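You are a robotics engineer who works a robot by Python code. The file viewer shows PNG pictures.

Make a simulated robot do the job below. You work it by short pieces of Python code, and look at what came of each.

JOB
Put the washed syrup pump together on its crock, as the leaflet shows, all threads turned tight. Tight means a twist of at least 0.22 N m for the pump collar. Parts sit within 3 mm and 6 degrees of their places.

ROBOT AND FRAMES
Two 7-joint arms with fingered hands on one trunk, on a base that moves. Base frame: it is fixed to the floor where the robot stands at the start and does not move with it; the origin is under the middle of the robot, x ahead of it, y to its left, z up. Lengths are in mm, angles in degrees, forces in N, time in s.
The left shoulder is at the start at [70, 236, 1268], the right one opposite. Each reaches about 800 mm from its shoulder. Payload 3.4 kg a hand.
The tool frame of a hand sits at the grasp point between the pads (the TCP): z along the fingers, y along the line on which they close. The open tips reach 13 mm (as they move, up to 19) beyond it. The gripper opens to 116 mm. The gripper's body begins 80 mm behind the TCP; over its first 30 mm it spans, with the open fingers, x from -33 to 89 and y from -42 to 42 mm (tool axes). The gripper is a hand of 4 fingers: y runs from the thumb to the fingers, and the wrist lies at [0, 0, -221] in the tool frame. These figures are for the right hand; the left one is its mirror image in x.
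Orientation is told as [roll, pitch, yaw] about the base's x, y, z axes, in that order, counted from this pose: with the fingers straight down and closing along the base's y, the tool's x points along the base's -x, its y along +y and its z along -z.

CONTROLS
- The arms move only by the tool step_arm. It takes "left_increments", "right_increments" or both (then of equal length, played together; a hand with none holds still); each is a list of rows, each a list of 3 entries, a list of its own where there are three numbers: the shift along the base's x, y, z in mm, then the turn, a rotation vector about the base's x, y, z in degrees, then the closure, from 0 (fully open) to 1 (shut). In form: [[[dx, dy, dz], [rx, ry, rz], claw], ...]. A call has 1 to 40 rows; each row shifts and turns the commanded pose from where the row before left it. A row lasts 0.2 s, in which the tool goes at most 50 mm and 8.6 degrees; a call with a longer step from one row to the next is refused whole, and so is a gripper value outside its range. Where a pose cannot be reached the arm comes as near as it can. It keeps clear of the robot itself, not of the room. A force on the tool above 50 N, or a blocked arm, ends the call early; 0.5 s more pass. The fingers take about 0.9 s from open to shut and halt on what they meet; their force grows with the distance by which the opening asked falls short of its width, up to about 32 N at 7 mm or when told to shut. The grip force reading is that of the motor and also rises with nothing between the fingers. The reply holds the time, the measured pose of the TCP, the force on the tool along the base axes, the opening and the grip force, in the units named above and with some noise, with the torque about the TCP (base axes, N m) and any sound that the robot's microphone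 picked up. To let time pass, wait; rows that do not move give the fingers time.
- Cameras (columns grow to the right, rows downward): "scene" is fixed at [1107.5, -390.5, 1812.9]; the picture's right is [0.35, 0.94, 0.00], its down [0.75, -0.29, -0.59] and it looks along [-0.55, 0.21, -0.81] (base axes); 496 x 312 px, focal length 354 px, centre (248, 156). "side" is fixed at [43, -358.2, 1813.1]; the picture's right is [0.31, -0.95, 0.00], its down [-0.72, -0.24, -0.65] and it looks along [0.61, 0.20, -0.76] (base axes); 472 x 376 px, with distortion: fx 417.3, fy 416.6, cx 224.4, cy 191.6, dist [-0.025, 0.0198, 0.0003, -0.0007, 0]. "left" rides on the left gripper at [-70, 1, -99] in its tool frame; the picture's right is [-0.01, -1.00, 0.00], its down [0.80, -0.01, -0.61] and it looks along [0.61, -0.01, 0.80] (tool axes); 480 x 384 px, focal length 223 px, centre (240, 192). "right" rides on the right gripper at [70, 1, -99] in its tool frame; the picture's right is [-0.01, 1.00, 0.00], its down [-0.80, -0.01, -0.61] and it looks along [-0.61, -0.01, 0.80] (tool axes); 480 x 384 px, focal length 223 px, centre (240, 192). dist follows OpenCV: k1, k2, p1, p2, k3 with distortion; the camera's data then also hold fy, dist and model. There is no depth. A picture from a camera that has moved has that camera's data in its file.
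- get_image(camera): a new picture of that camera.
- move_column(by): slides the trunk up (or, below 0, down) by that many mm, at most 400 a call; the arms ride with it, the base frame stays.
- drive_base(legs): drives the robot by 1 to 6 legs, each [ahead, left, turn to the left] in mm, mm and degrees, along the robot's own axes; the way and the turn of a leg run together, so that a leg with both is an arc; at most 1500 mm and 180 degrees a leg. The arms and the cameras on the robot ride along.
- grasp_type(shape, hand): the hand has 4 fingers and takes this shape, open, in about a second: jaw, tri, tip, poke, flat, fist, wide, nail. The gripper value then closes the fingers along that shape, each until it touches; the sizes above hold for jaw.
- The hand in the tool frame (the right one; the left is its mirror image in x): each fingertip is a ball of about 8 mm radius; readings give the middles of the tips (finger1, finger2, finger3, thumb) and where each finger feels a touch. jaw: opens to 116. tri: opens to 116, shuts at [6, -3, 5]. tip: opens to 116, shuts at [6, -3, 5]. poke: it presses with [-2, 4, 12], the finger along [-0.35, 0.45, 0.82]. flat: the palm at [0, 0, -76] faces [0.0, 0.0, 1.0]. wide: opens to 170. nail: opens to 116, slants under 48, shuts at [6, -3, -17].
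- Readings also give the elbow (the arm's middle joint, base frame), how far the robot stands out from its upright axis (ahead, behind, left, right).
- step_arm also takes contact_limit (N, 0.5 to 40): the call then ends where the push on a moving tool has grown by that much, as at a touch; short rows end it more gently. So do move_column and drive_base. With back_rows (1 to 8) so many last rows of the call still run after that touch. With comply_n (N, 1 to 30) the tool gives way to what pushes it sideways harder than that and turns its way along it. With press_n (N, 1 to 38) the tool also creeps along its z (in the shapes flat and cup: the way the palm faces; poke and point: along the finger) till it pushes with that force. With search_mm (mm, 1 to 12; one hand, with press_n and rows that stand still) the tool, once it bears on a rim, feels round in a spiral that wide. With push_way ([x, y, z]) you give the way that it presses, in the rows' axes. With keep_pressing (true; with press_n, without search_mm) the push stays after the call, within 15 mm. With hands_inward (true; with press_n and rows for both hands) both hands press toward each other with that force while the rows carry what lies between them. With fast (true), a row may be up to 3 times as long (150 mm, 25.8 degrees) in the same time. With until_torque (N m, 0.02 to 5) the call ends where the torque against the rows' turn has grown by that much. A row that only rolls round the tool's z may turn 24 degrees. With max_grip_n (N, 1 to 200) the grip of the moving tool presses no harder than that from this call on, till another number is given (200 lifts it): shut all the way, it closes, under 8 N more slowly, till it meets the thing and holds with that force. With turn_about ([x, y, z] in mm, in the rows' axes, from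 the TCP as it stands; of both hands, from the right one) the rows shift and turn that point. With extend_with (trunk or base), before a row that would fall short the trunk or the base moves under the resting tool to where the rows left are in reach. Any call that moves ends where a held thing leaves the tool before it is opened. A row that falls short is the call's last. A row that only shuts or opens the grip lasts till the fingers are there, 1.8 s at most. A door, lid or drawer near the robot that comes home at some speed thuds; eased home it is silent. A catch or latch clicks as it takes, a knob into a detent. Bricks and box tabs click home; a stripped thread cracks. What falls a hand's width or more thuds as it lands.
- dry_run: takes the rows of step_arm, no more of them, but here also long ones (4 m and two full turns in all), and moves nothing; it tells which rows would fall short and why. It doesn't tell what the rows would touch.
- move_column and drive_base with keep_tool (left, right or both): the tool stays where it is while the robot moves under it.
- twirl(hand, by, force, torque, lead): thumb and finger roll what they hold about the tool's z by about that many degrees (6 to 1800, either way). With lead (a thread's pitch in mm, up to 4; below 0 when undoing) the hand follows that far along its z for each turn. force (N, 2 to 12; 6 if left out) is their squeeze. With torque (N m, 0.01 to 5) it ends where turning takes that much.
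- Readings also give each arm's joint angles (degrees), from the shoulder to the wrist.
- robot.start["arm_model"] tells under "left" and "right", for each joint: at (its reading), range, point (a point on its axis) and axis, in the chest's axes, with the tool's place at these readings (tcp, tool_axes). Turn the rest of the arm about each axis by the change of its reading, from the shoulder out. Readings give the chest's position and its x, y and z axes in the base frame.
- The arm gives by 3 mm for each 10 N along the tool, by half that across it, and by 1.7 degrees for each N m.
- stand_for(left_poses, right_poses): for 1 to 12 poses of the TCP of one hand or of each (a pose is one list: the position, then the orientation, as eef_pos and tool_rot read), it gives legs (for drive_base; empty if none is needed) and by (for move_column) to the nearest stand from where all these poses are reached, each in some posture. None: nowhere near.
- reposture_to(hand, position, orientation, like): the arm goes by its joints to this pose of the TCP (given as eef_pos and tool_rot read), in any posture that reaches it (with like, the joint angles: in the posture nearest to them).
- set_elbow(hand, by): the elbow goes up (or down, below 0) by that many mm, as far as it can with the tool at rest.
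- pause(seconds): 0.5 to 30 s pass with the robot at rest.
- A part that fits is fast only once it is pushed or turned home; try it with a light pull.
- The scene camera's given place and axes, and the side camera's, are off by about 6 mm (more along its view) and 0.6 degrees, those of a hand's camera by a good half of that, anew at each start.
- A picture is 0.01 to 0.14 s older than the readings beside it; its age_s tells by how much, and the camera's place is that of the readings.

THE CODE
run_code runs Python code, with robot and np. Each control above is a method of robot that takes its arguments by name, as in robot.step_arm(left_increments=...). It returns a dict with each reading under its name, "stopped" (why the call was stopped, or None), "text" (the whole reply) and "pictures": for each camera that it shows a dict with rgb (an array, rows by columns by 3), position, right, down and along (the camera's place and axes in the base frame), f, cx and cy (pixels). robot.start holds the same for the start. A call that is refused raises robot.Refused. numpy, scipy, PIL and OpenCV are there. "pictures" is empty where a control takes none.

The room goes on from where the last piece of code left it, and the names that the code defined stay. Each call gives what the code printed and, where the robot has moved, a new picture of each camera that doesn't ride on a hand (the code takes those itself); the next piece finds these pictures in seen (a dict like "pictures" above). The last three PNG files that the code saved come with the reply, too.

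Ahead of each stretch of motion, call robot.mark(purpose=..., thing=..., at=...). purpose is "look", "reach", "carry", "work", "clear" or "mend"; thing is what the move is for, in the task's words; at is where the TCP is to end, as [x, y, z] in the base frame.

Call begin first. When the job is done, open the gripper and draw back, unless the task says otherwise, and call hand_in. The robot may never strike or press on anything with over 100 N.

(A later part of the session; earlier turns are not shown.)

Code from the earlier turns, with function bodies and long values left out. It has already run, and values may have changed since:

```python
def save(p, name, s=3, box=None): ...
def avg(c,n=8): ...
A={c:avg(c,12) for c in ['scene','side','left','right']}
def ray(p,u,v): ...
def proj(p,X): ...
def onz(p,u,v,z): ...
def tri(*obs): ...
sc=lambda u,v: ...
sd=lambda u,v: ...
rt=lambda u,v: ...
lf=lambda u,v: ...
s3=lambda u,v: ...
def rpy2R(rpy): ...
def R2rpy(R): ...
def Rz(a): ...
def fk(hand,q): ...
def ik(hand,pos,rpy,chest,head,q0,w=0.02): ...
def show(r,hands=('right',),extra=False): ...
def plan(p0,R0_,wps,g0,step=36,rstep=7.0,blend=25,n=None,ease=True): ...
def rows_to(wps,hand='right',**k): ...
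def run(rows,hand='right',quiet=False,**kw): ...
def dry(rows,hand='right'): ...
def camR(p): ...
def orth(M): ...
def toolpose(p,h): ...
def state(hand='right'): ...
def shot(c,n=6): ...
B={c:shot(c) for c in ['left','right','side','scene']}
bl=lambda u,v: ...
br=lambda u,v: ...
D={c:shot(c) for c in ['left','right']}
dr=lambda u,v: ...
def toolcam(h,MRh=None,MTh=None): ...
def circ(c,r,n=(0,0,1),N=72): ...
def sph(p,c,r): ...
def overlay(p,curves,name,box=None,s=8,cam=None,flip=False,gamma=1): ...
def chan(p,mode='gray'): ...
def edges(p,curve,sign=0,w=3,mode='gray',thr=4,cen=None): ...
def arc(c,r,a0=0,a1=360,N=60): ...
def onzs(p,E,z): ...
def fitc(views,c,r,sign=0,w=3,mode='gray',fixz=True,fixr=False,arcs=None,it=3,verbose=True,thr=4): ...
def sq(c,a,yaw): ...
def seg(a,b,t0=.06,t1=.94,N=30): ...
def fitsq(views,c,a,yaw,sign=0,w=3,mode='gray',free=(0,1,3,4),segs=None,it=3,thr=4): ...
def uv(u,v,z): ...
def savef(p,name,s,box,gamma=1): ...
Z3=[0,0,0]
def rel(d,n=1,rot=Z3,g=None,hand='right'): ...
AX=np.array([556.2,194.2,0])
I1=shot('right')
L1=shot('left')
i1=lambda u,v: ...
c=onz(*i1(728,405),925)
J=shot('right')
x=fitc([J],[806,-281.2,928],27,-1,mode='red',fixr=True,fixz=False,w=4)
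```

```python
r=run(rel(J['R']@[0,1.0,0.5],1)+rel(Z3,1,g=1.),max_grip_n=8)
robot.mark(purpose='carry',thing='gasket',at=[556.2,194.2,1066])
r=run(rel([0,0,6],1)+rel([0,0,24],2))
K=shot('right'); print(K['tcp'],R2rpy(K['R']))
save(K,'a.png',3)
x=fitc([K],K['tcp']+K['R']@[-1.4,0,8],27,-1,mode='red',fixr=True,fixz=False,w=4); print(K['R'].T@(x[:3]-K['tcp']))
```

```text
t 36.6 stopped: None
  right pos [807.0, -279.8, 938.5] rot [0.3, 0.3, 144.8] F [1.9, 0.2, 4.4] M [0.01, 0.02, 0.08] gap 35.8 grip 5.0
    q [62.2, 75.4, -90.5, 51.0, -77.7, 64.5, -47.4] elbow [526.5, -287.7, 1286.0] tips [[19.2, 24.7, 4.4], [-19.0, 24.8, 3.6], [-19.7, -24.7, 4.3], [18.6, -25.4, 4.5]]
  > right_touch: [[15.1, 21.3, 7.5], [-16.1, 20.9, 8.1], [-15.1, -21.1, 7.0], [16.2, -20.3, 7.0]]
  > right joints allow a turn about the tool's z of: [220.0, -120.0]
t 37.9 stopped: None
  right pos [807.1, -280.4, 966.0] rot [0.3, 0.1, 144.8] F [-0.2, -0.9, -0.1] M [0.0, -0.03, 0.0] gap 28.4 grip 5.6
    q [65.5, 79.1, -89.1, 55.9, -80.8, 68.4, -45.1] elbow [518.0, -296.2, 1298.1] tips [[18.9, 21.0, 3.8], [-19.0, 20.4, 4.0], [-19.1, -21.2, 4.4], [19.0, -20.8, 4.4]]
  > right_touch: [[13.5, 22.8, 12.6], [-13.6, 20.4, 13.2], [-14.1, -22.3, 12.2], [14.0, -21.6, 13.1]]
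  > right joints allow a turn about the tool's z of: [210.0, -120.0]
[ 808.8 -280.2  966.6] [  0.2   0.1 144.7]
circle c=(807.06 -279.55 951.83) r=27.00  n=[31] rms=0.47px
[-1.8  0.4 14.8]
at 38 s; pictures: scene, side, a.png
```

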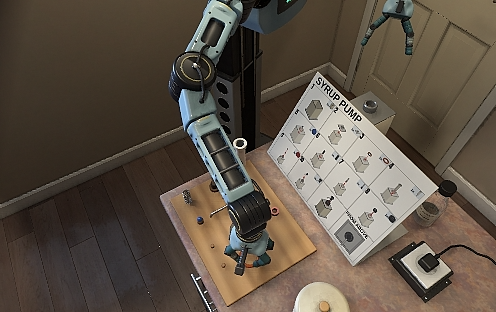

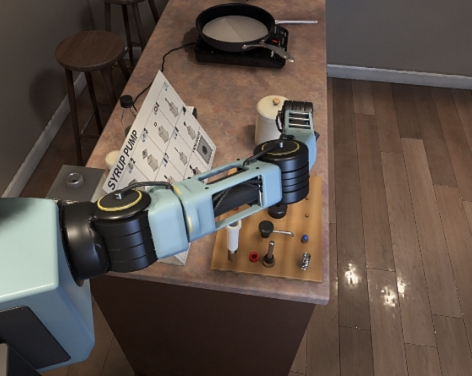

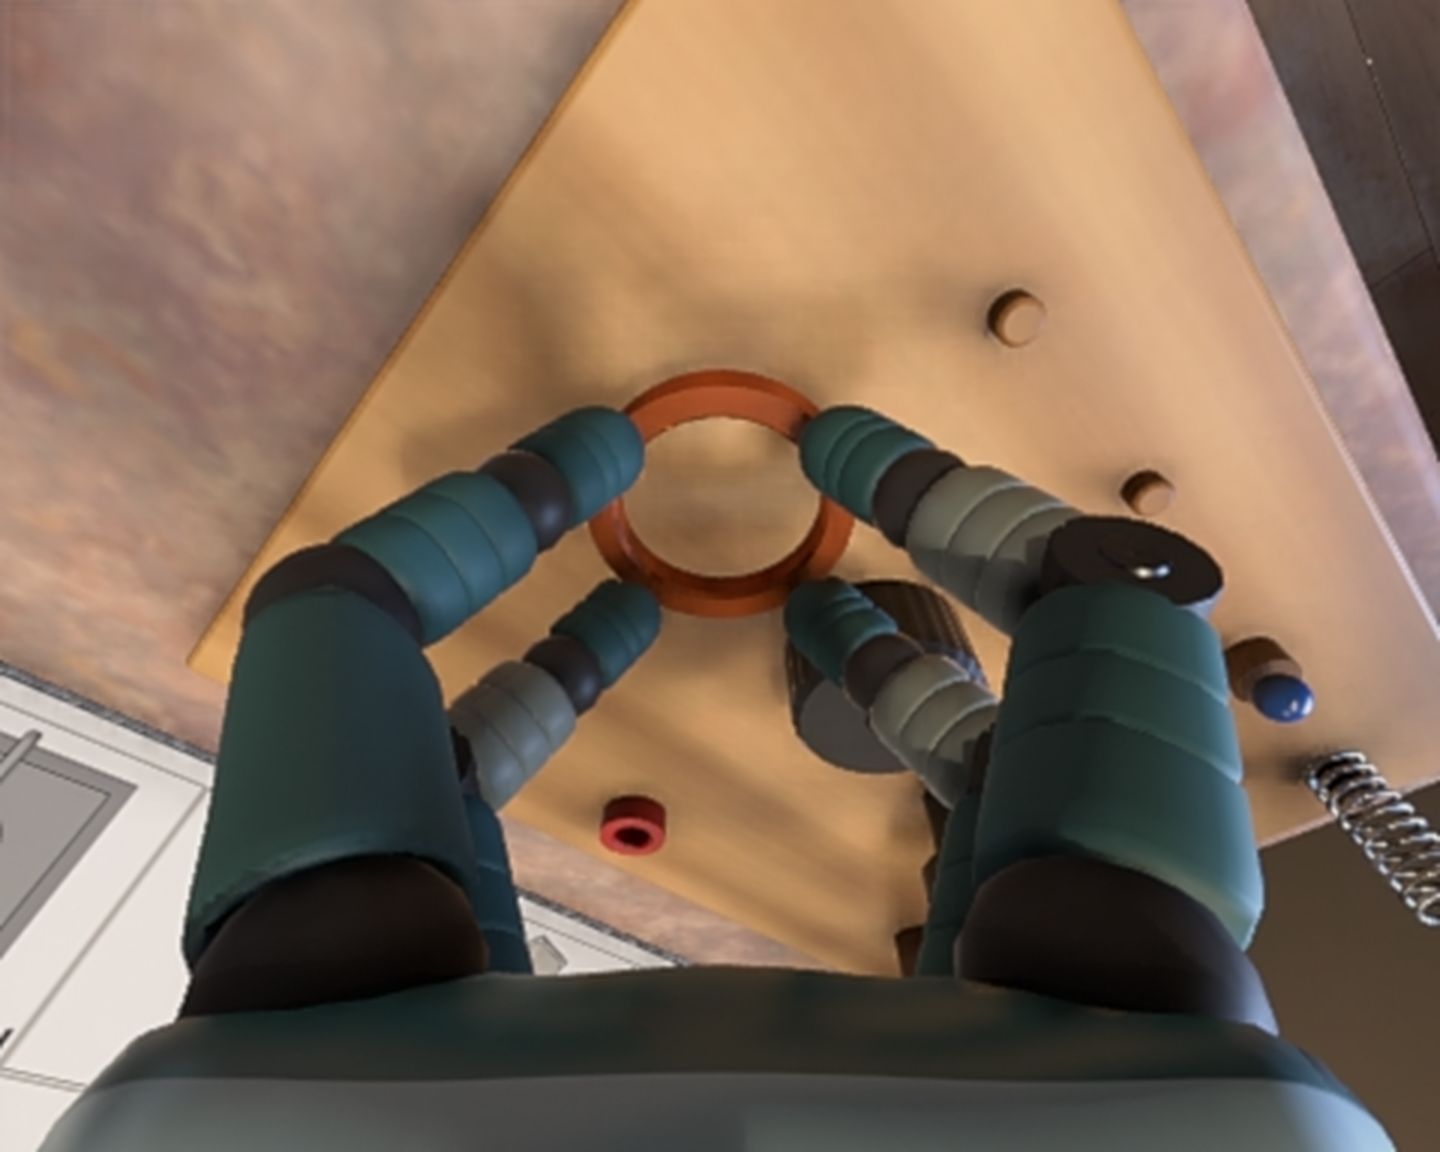

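```python
r=run(rel(Z3,5))
K2=shot('right')
for k in (K,K2):
    x=fitc([k],k['tcp']+k['R']@[-1.8,0.4,14],20.2,+1,mode='red',fixr=True,fixz=False,w=3); print(k['R'].T@(x[:3]-k['tcp']))
a=np.hstack([K['rgb'][110:230,170:310],K2['rgb'][110:230,170:310]]); save(a,'a.png',5)
S=shot('scene'); save(S,'b.png',10,(215,215,295,285))
```

```text
t 39.0 stopped: None
  right pos [807.0, -280.2, 966.0] rot [0.3, 0.1, 144.8] F [0.9, -0.1, -0.9] M [-0.03, 0.02, 0.0] gap 28.6 grip 5.5
    q [65.5, 79.1, -89.1, 55.9, -80.8, 68.4, -45.1] elbow [518.0, -296.2, 1298.1] tips [[18.9, 21.0, 3.8], [-19.0, 20.4, 4.0], [-19.1, -21.2, 4.4], [19.0, -20.8, 4.4]]
  > right_touch: [[14.7, 23.2, 13.1], [-13.9, 21.4, 13.7], [-13.7, -22.6, 12.9], [13.7, -22.5, 13.9]]
  > right joints allow a turn about the tool's z of: [210.0, -120.0]
circle c=(810.34 -281.87 958.66) r=20.20  n=[28] rms=0.34px
[2.2 0.5 8. ]
circle c=(810.43 -281.72 959.21) r=20.20  n=[28] rms=0.24px
[2.5 0.4 7.4]
at 39 s; pictures: scene, side, a.png, b.png
```

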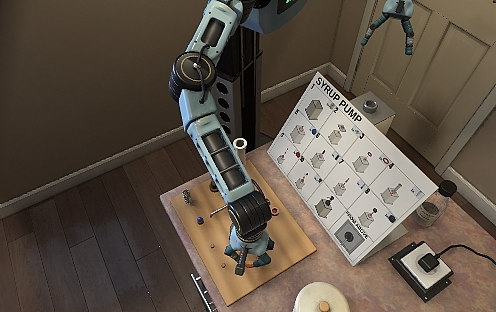

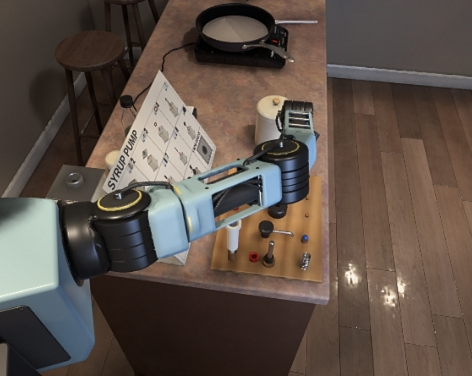

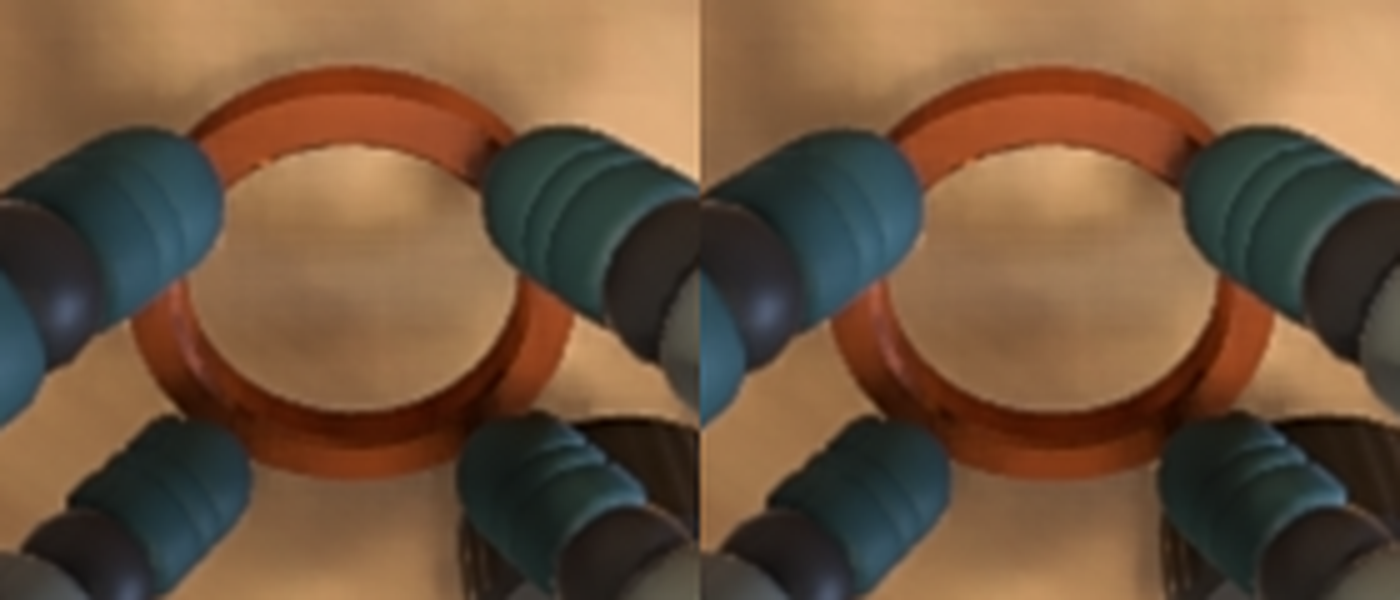

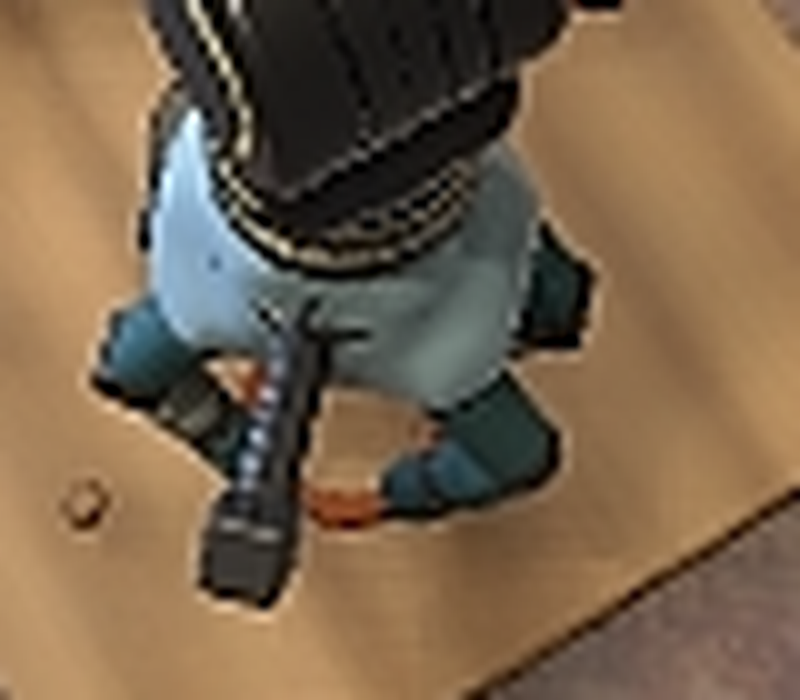

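```python
r=run(rows_to([([804,-275,1040],),(uv(690,-200,1215),[0,0,125]),(uv(620,-60,1255),[0,0,112]),(uv(584,70,1235),[0,0,102]),(AX+[0,0,1170],[0,0,100.3]),(AX+[0,0,1101],)],step=28,blend=40))
G={c:shot(c) for c in('left','right')}; gr=G['right']; gl=G['left']; print(gr['tcp'],R2rpy(gr['R']))
save(gr,'a.png',8,(170,100,310,230)); savef(gl,'b.png',10,(190,140,300,230))
```

```text
t 46.2 stopped: None
  right pos [554.8, 194.2, 1101.8] rot [-0.1, 0.2, 100.7] F [0.7, 0.5, -0.3] M [0.02, -0.02, 0.0] gap 28.5 grip 5.8
    q [87.6, 37.9, -89.4, 105.2, -92.4, 89.7, 91.2] elbow [582.8, -111.1, 1324.1] tips [[18.9, 21.0, 3.8], [-19.0, 20.4, 4.0], [-19.1, -19.6, 3.2], [19.0, -20.8, 4.4]]
  > right_touch: [[14.2, 22.3, 13.0], [-14.2, 20.7, 12.8], [-13.8, -21.0, 13.0], [14.6, -22.3, 12.6]]
  > right joints allow a turn about the tool's z of: [80.0, -260.0]
[ 555.8  194.5 1101.2] [ -0.2   0.  100.7]
at 46 s; pictures: scene, side, a.png, b.png
```

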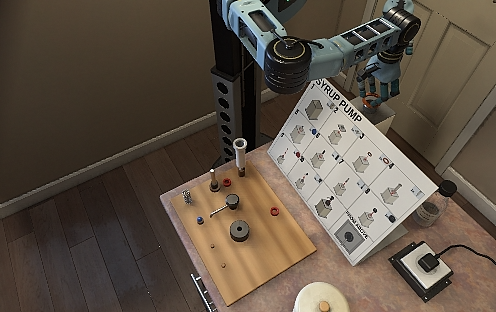

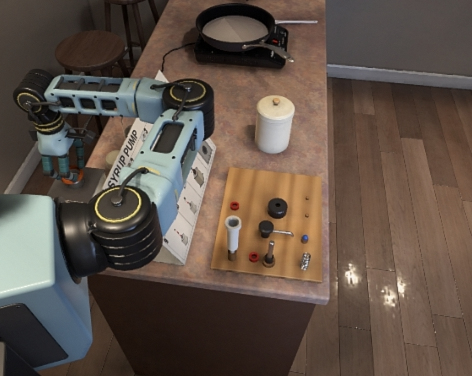

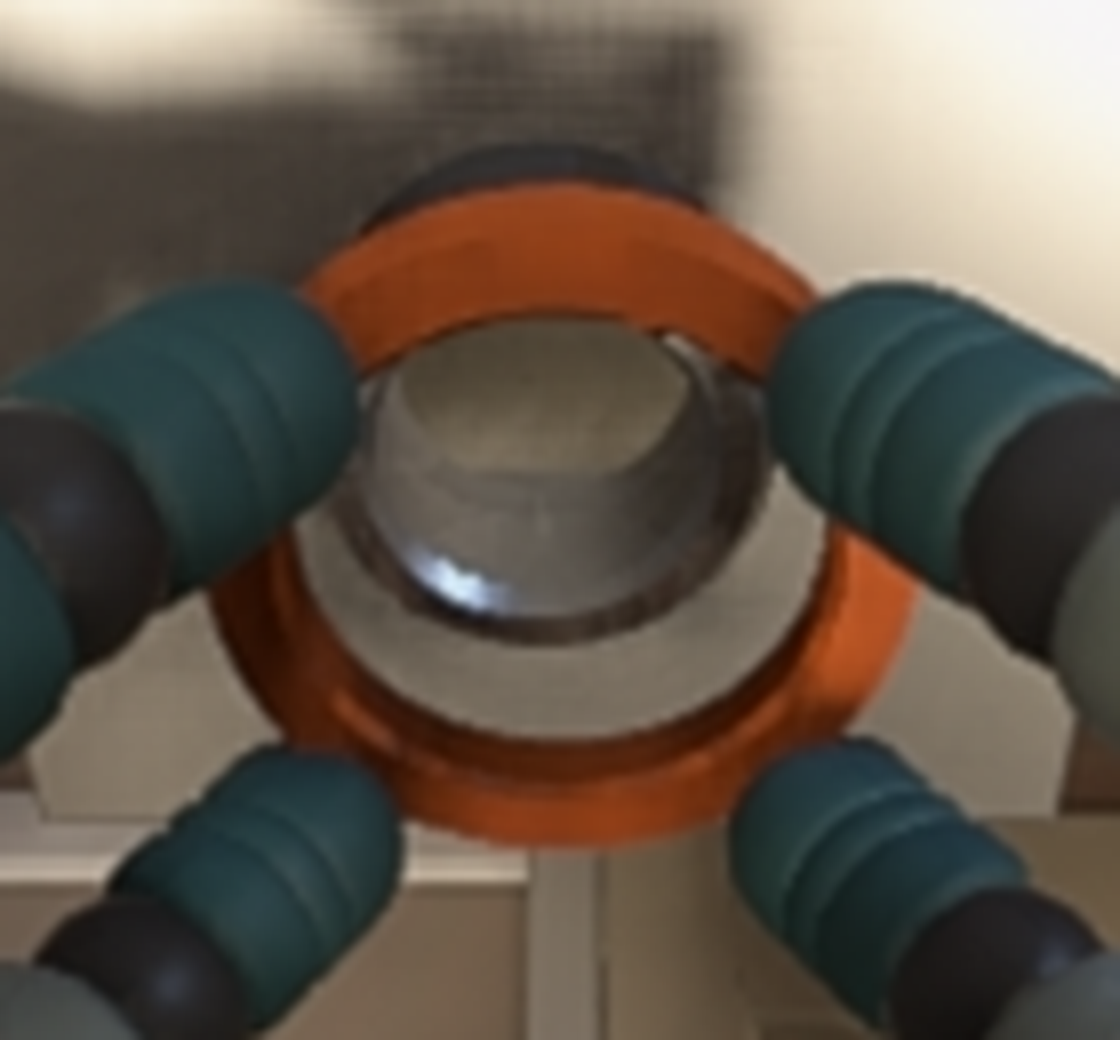

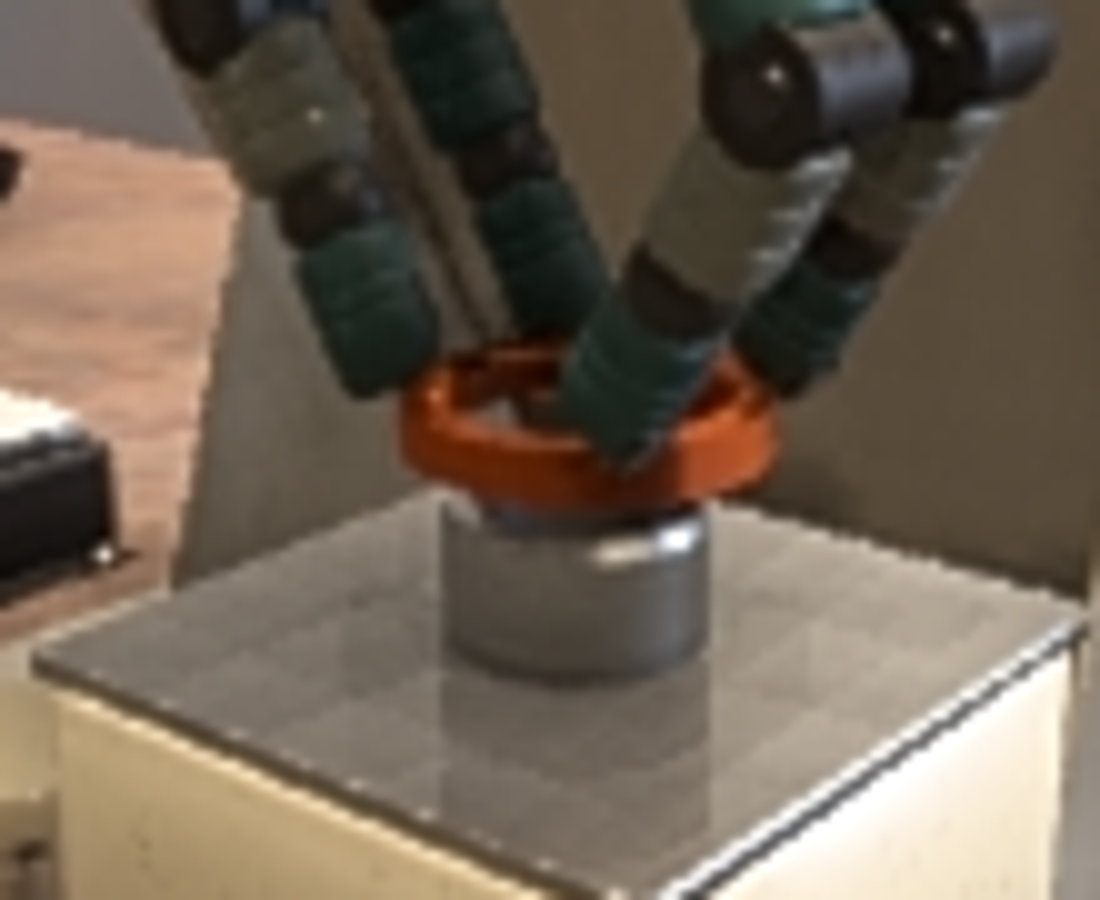

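```python
tl=lambda p,X:p['R'].T@(np.array(X[:3])-p['tcp'])
xg=fitc([gr],gr['tcp']+gr['R']@[-1.8,0.4,14],27,-1,mode='red',arcs=[[(72,128),(-10,25),(175,210)]],w=3,fixr=True,fixz=False); print(tl(gr,xg))
xi=fitc([gr],xg[:3],20.3,+1,mode='red',arcs=[[(-115,-45)]],w=3,fixr=True); print(tl(gr,xi))
li=fitsq([gr],AX+[0,0,1050.5],110,10.3,-1,w=4,mode=2,free=(0,1,2,4)); print(tl(gr,li))
overlay(gr,[circ(xg[:3],27),circ(xg[:3],20.3),circ(xg[:3]-[0,0,6],27),circ(li[:3]+[0,0,19],19),circ(li[:3],19)],'a.png')
overlay(gr,[sq(li[:3],110,li[4])],'b.png')
```

```text
circle c=(554.71 197.82 1084.61) r=27.00  n=[19] rms=0.16px
[-3.5  0.5 16.5]
circle c=(555.57 196.29 1084.61) r=20.30  n=[14] rms=0.15px
[-1.8 -0.  16.5]
square c=(557.17 195.44 1050.34) a=110.00 yaw=10.22 n=73 rms=0.08
[-0.7 -1.3 50.8]
a.png box (182, 104, 299, 220) s 10
b.png box (128, 41, 346, 216) s 5
at 46 s; pictures: a.png, b.png
```

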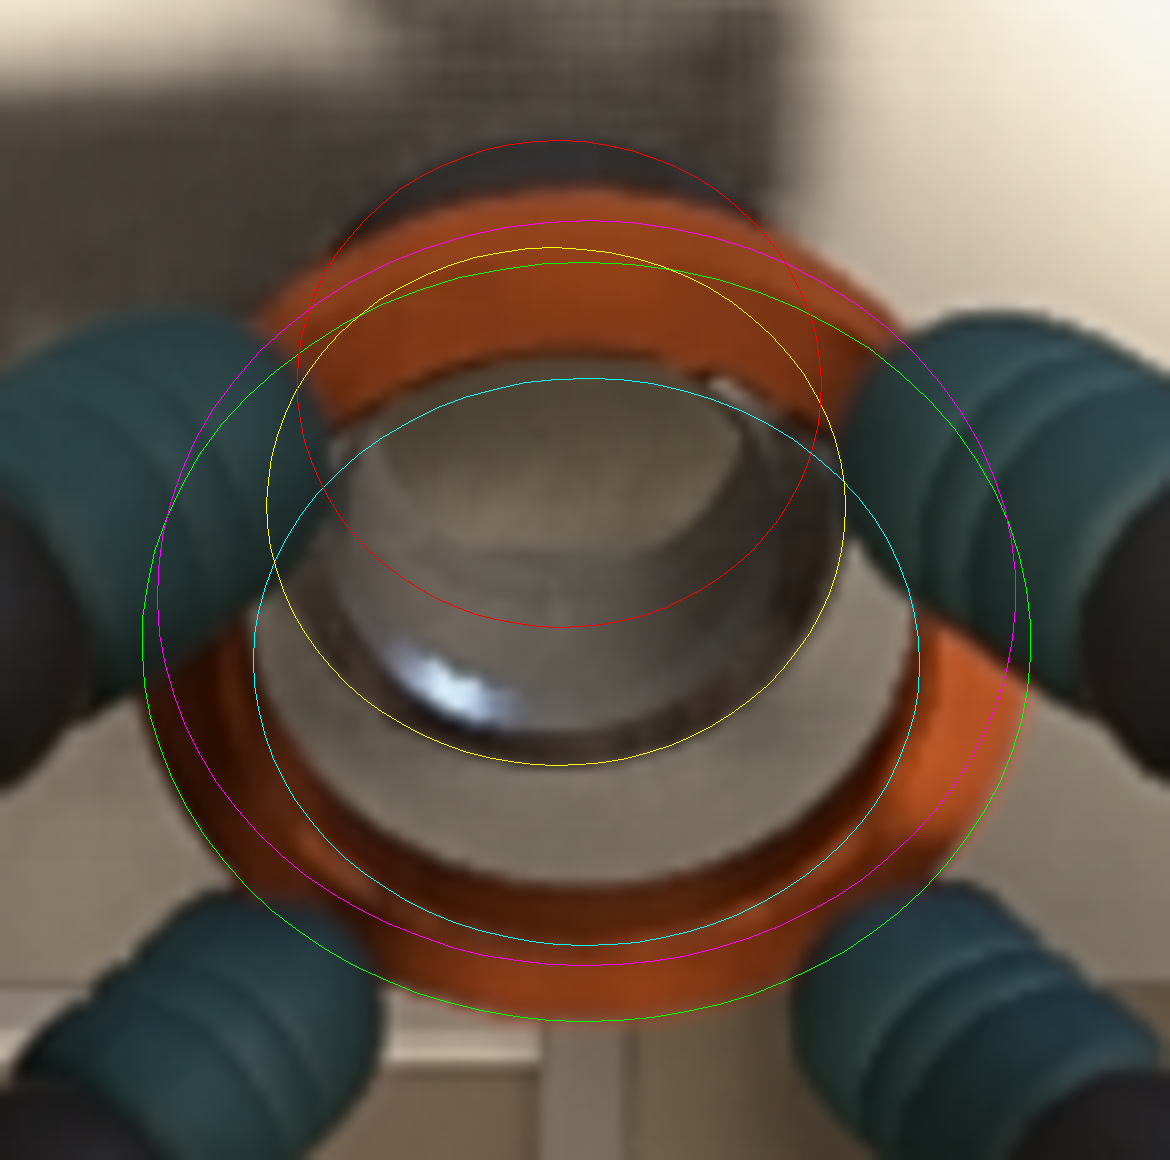

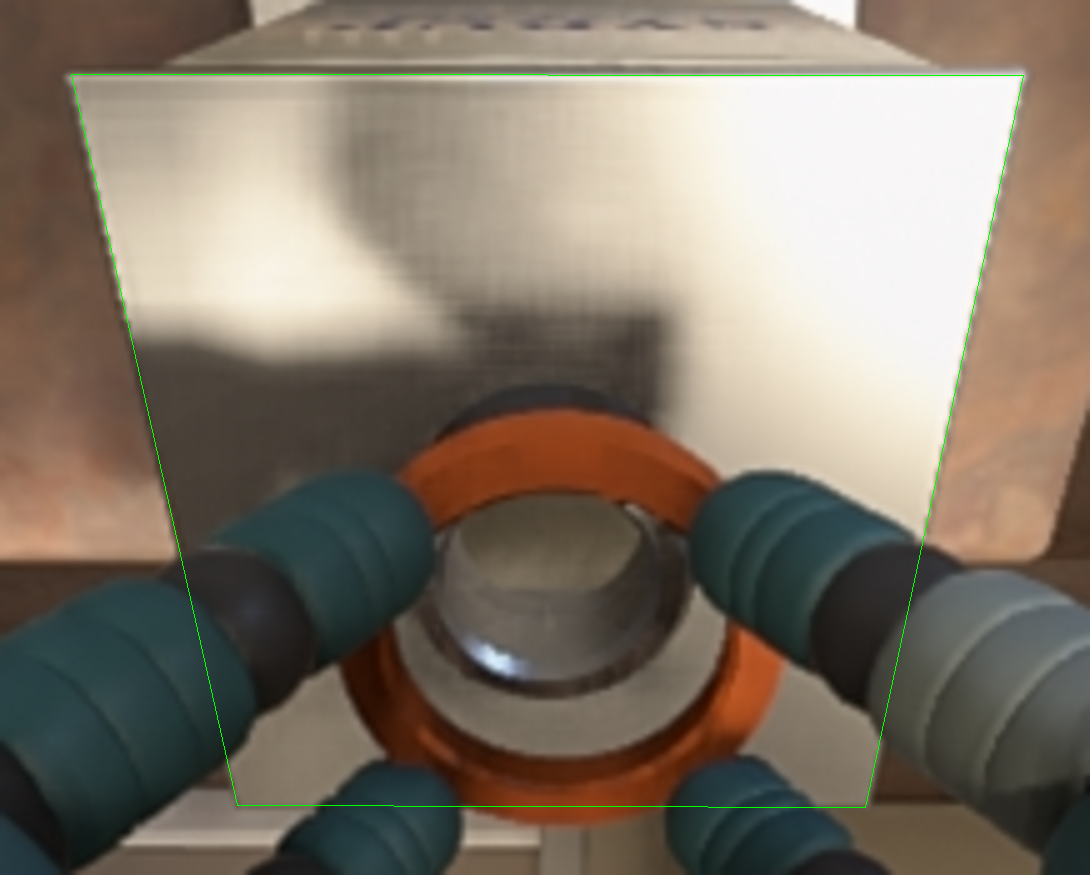

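```python
r=run(rel(uv(1.7,.4,-4),2)+rel([0,0,-31],9),contact_limit=3)
G={c:shot(c) for c in('left','right')}; gr=G['right']; gl=G['left']; print(gr['tcp'],R2rpy(gr['R']))
save(gr,'a.png',8,(170,100,310,230)); savef(gl,'b.png',10,(190,130,300,220))
li=fitsq([gr],AX+[0,0,1050.5],110,10.3,-1,w=4,mode=2,free=(0,1,2,4)); print(tl(gr,li))
```

```text
t 49.0 stopped: stopped in row 11 (right hand): the force on the tool changed by as much as was asked; the commanded pose now lies on the row's line, as far along as the tool got
  right pos [556.9, 195.3, 1072.4] rot [-0.2, 0.2, 100.5] F [-0.8, -0.7, 0.4] M [0.02, -0.01, 0.0] gap 28.0 grip 6.6
    q [84.8, 37.6, -91.1, 104.1, -95.3, 87.0, 90.6] elbow [583.0, -106.9, 1314.6] tips [[18.9, 21.0, 3.8], [-19.0, 20.4, 4.0], [-19.1, -19.6, 3.2], [19.0, -20.8, 4.4]]
  > right_touch: [[14.1, 22.2, 13.0], [-13.4, 21.5, 12.6], [-15.0, -22.6, 13.2], [14.9, -21.7, 12.8]]
  > right joints allow a turn about the tool's z of: [80.0, -260.0]
  > stopped in row 11 (right hand): the force on the tool changed by as much as was asked; the commanded pose now lies on the row's line, as far along as the tool got
[ 558.6  195.  1072.8] [ -0.2   0.1 100.6]
square c=(557.30 195.31 1050.60) a=110.00 yaw=10.24 n=82 rms=0.12
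[-0.6  1.3 22.1]
at 49 s; pictures: scene, side, a.png, b.png
```

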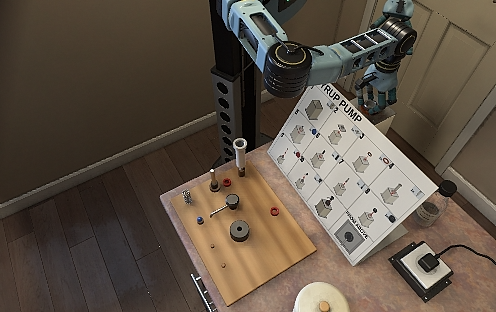

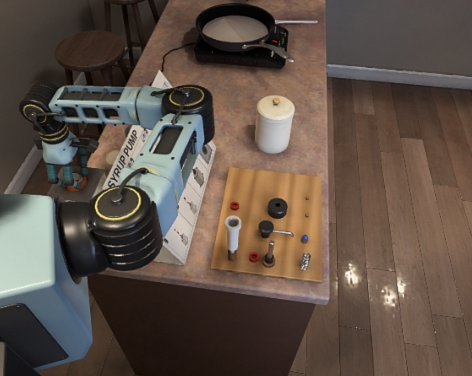

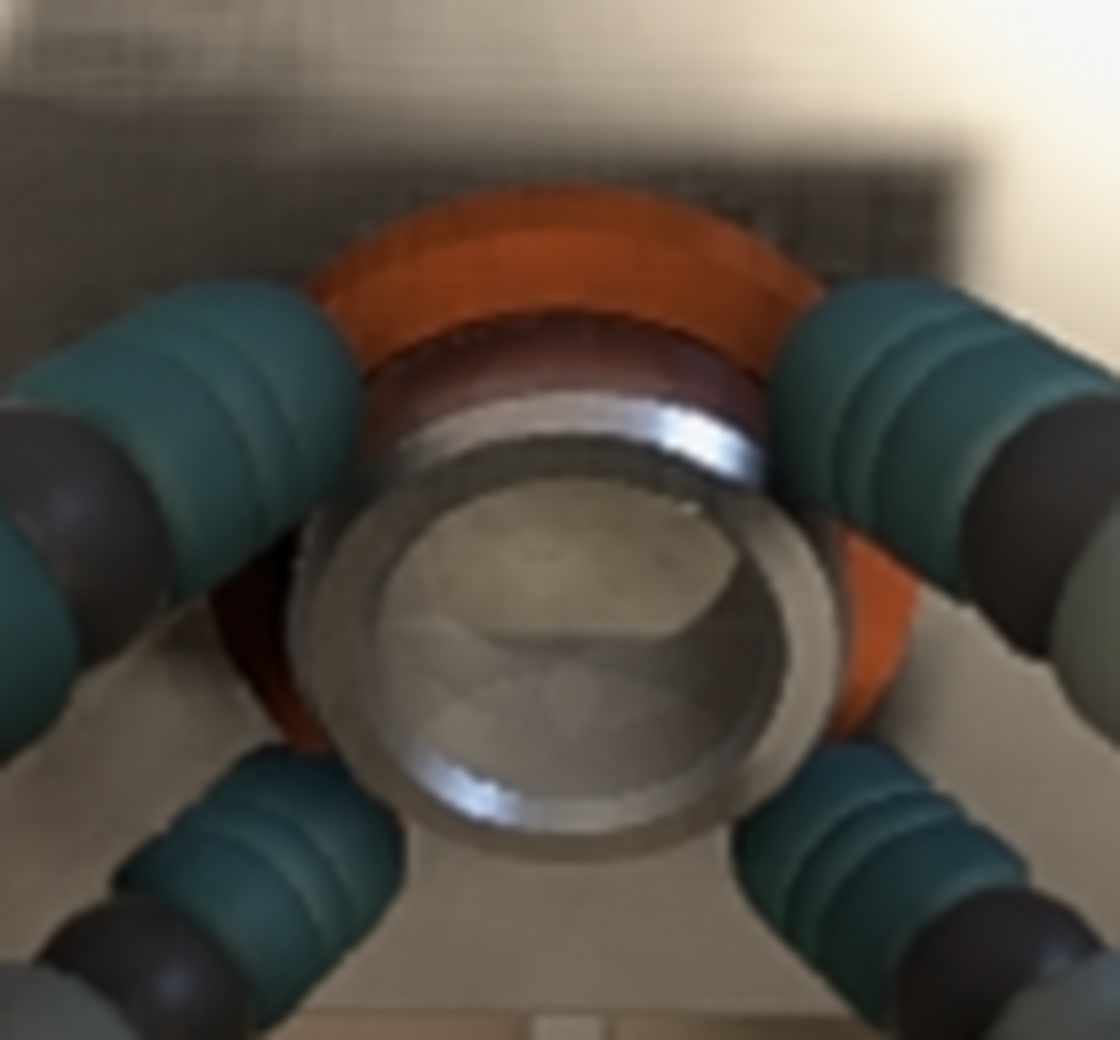

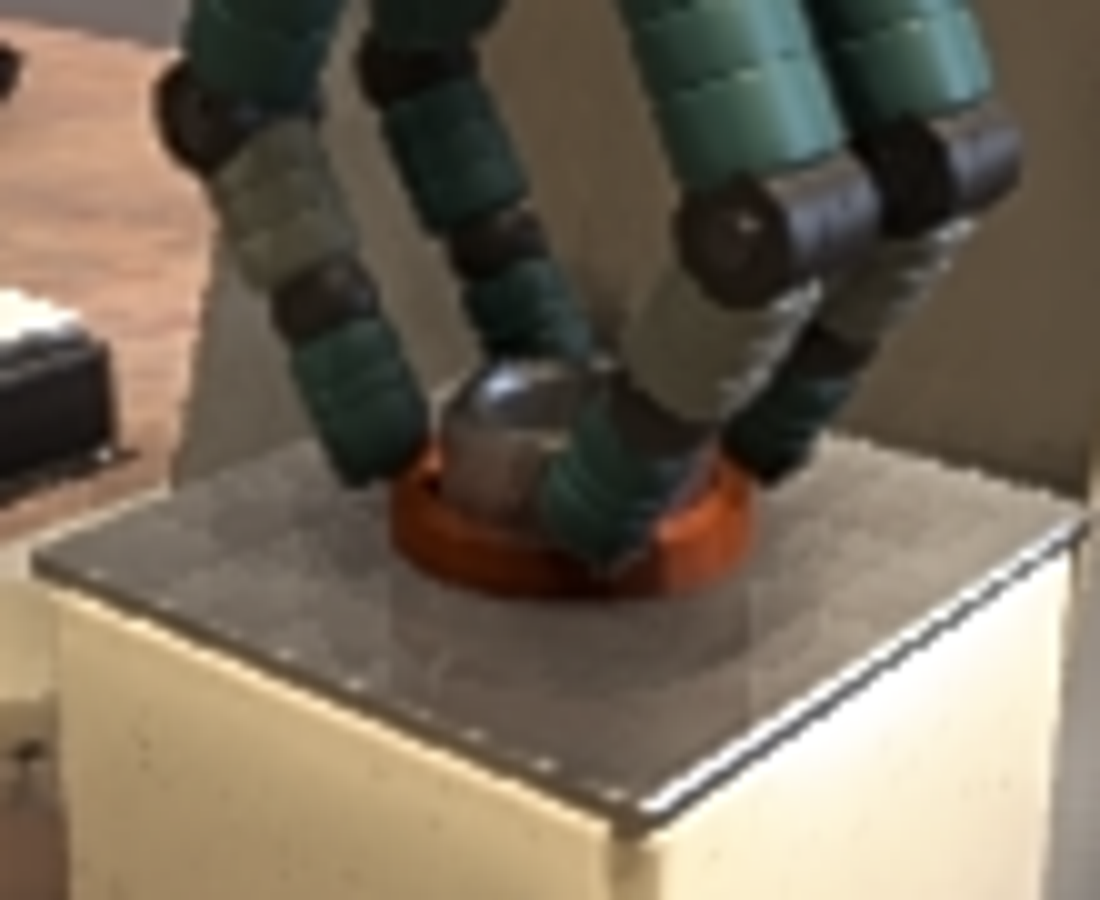

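```python
AXc=np.array([557.25,195.4,0]); AX=np.array([557.4,194.3,0])
robot.mark(purpose='clear',thing='gasket',at=[557.4,194.3,1130])
r=run(rel(Z3,1,g=.5),quiet=True)
robot.mark(purpose='reach',thing='cylinder',at=[553,-208,1105])
rows=rows_to([(AX+[0,0,1215],),(uv(570,0,1250),),(uv(540,-150,1235),),([553,-208,1165],),([553,-208,1105],)],step=38,blend=35)
dry(rows)
r=run(rows)
M1=shot('right'); print(M1['tcp'],R2rpy(M1['R']))
save(M1,'a.png',3)
L1=shot('left'); savef(L1,'b.png',10,(190,130,300,220))
```

```text
every row is in reach
right fingertips at the last pose, as now bent (base frame): [[519.0, -233.0, 1098.0], [512.0, -196.0, 1098.0], [584.0, -182.0, 1098.0], [590.0, -219.0, 1098.0]]
t 55.0 stopped: None
  right pos [548.7, -207.1, 1104.0] rot [0.0, 0.1, 100.7] F [0.6, 0.7, 0.3] M [0.01, 0.01, 0.01] gap 57.4 grip 0.0
    q [87.1, 130.8, -89.6, 140.4, -90.4, 87.3, 33.5] elbow [309.4, -396.8, 1340.1] tips [[19.1, 37.0, 4.9], [-18.9, 36.1, 5.0], [-18.8, -36.4, 4.8], [17.3, -37.2, 5.3]]
  > right joints allow a turn about the tool's z of: [130.0, -200.0]
[ 551.4 -207.9 1104.2] [ -0.2   0.1 100.6]
at 55 s; pictures: scene, side, a.png, b.png
```

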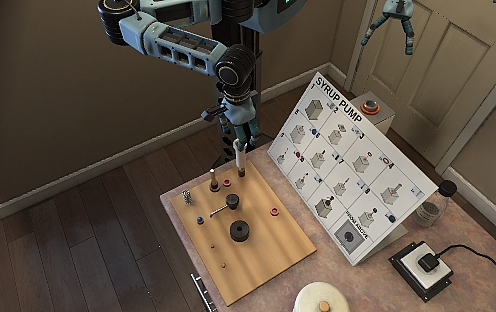

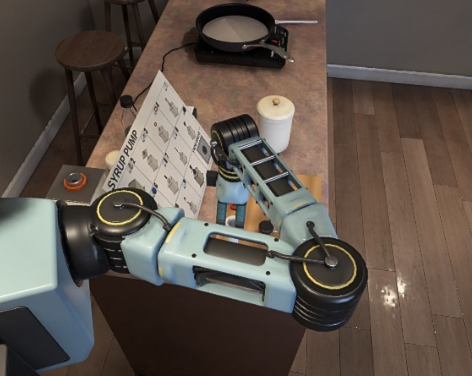

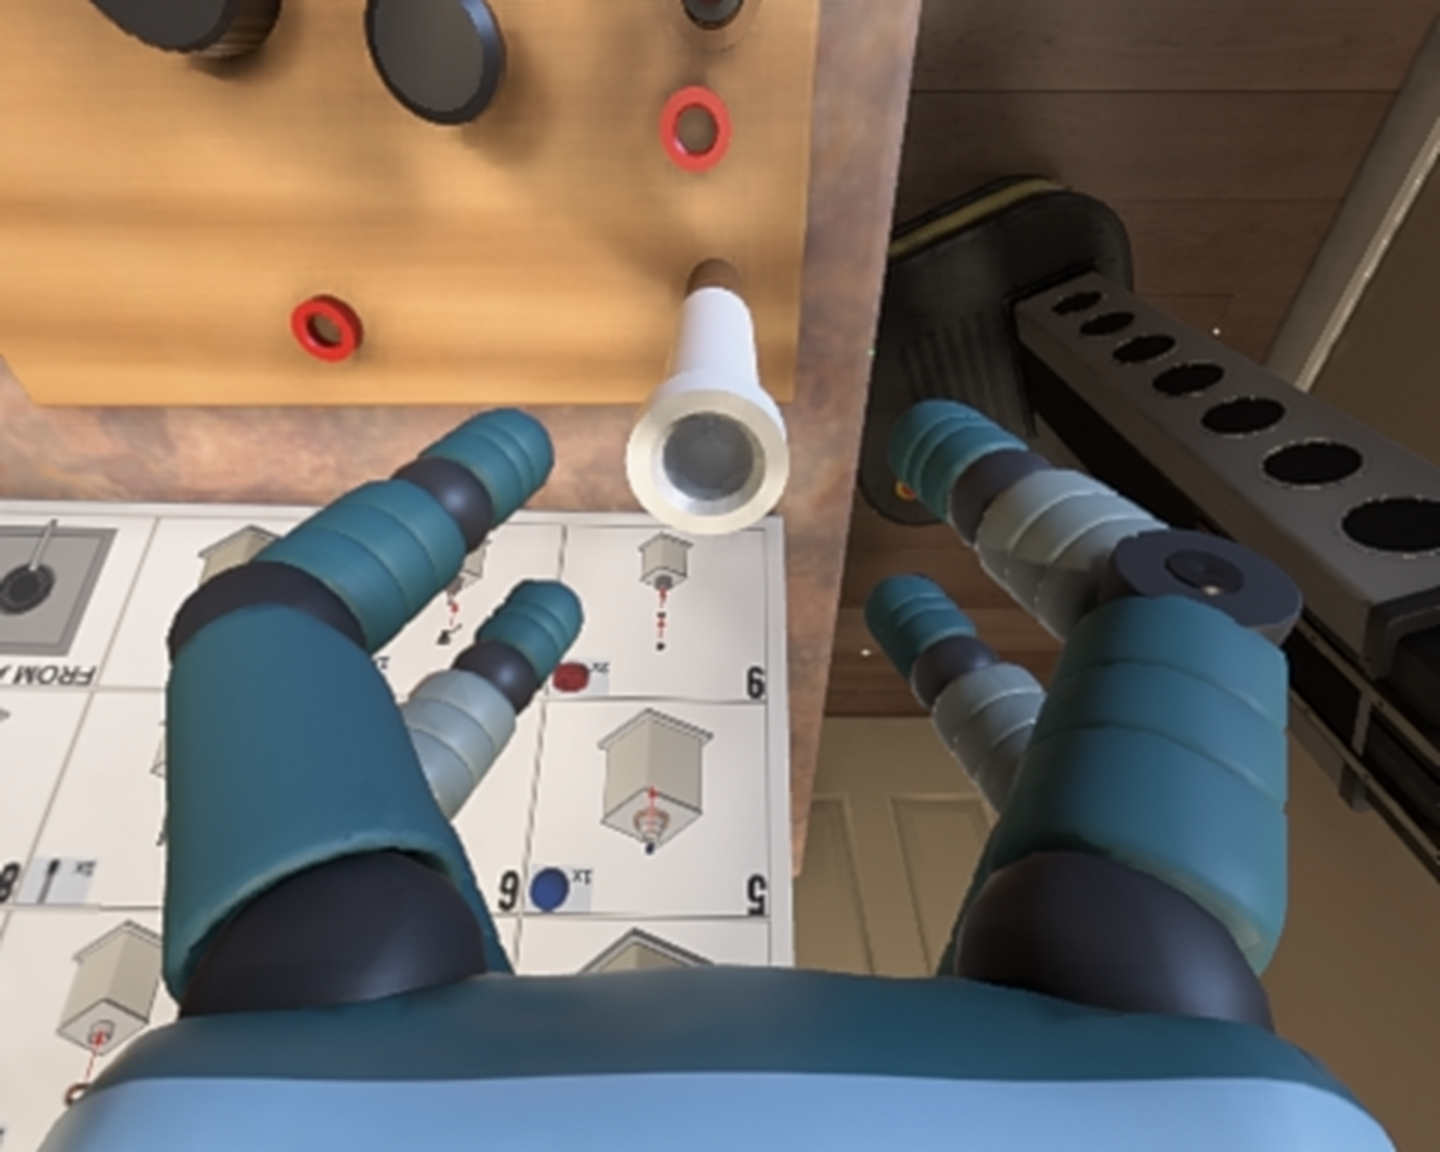

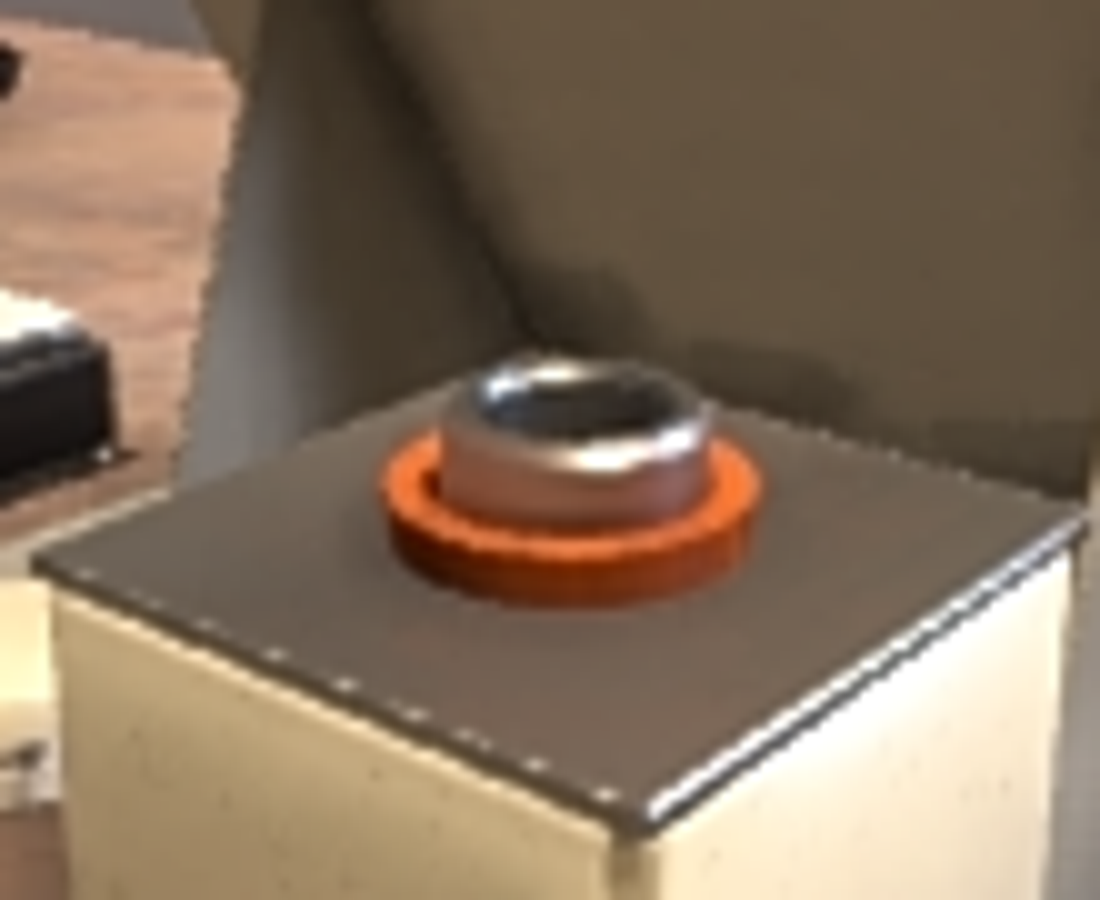

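```python
m1=lambda u,v:(M1,u/3,v/3)
X,e=tri(m1(708,463),rt(572,609),br(27,45)); print(X,e)
print('red near',tri(m1(696,128),dr(1345,177),rt(525,505)),'red far',tri(m1(326,328),dr(866,378),i1(640,778)))
xc=fitc([M1,A['right']],X,18,-1,mode=2,fixz=False,arcs=[[(20,180)],[(-80,80)]],w=4)
c=xc[:3]
cur=[circ(c,xc[3]),circ(c,11),circ(c-[0,0,12],xc[3]),circ(c-[0,0,105],13),circ([*c[:2],922],9),circ([*c[:2],950],9)]
overlay(M1,cur,'a.png'); overlay(A['right'],cur,'b.png'); overlay(B['right'],cur,'c.png')
```

```text
[ 553.3 -206.5 1067.6] [0.6 2.  2. ]
red near (array([ 567.4, -258.1,  930.1]), array([1.8, 2.2, 2.7])) red far (array([ 704.1, -167.3,  930.5]), array([0.5, 0.9, 1.4]))
circle c=(553.80 -206.16 1069.90) r=18.13  n=[31, 32] rms=0.27px
a.png box (194, 74, 276, 192) s 10
b.png box (204, 178, 252, 266) s 13
c.png box (0, 0, 103, 52) s 11
at 55 s; pictures: a.png, b.png, c.png
```

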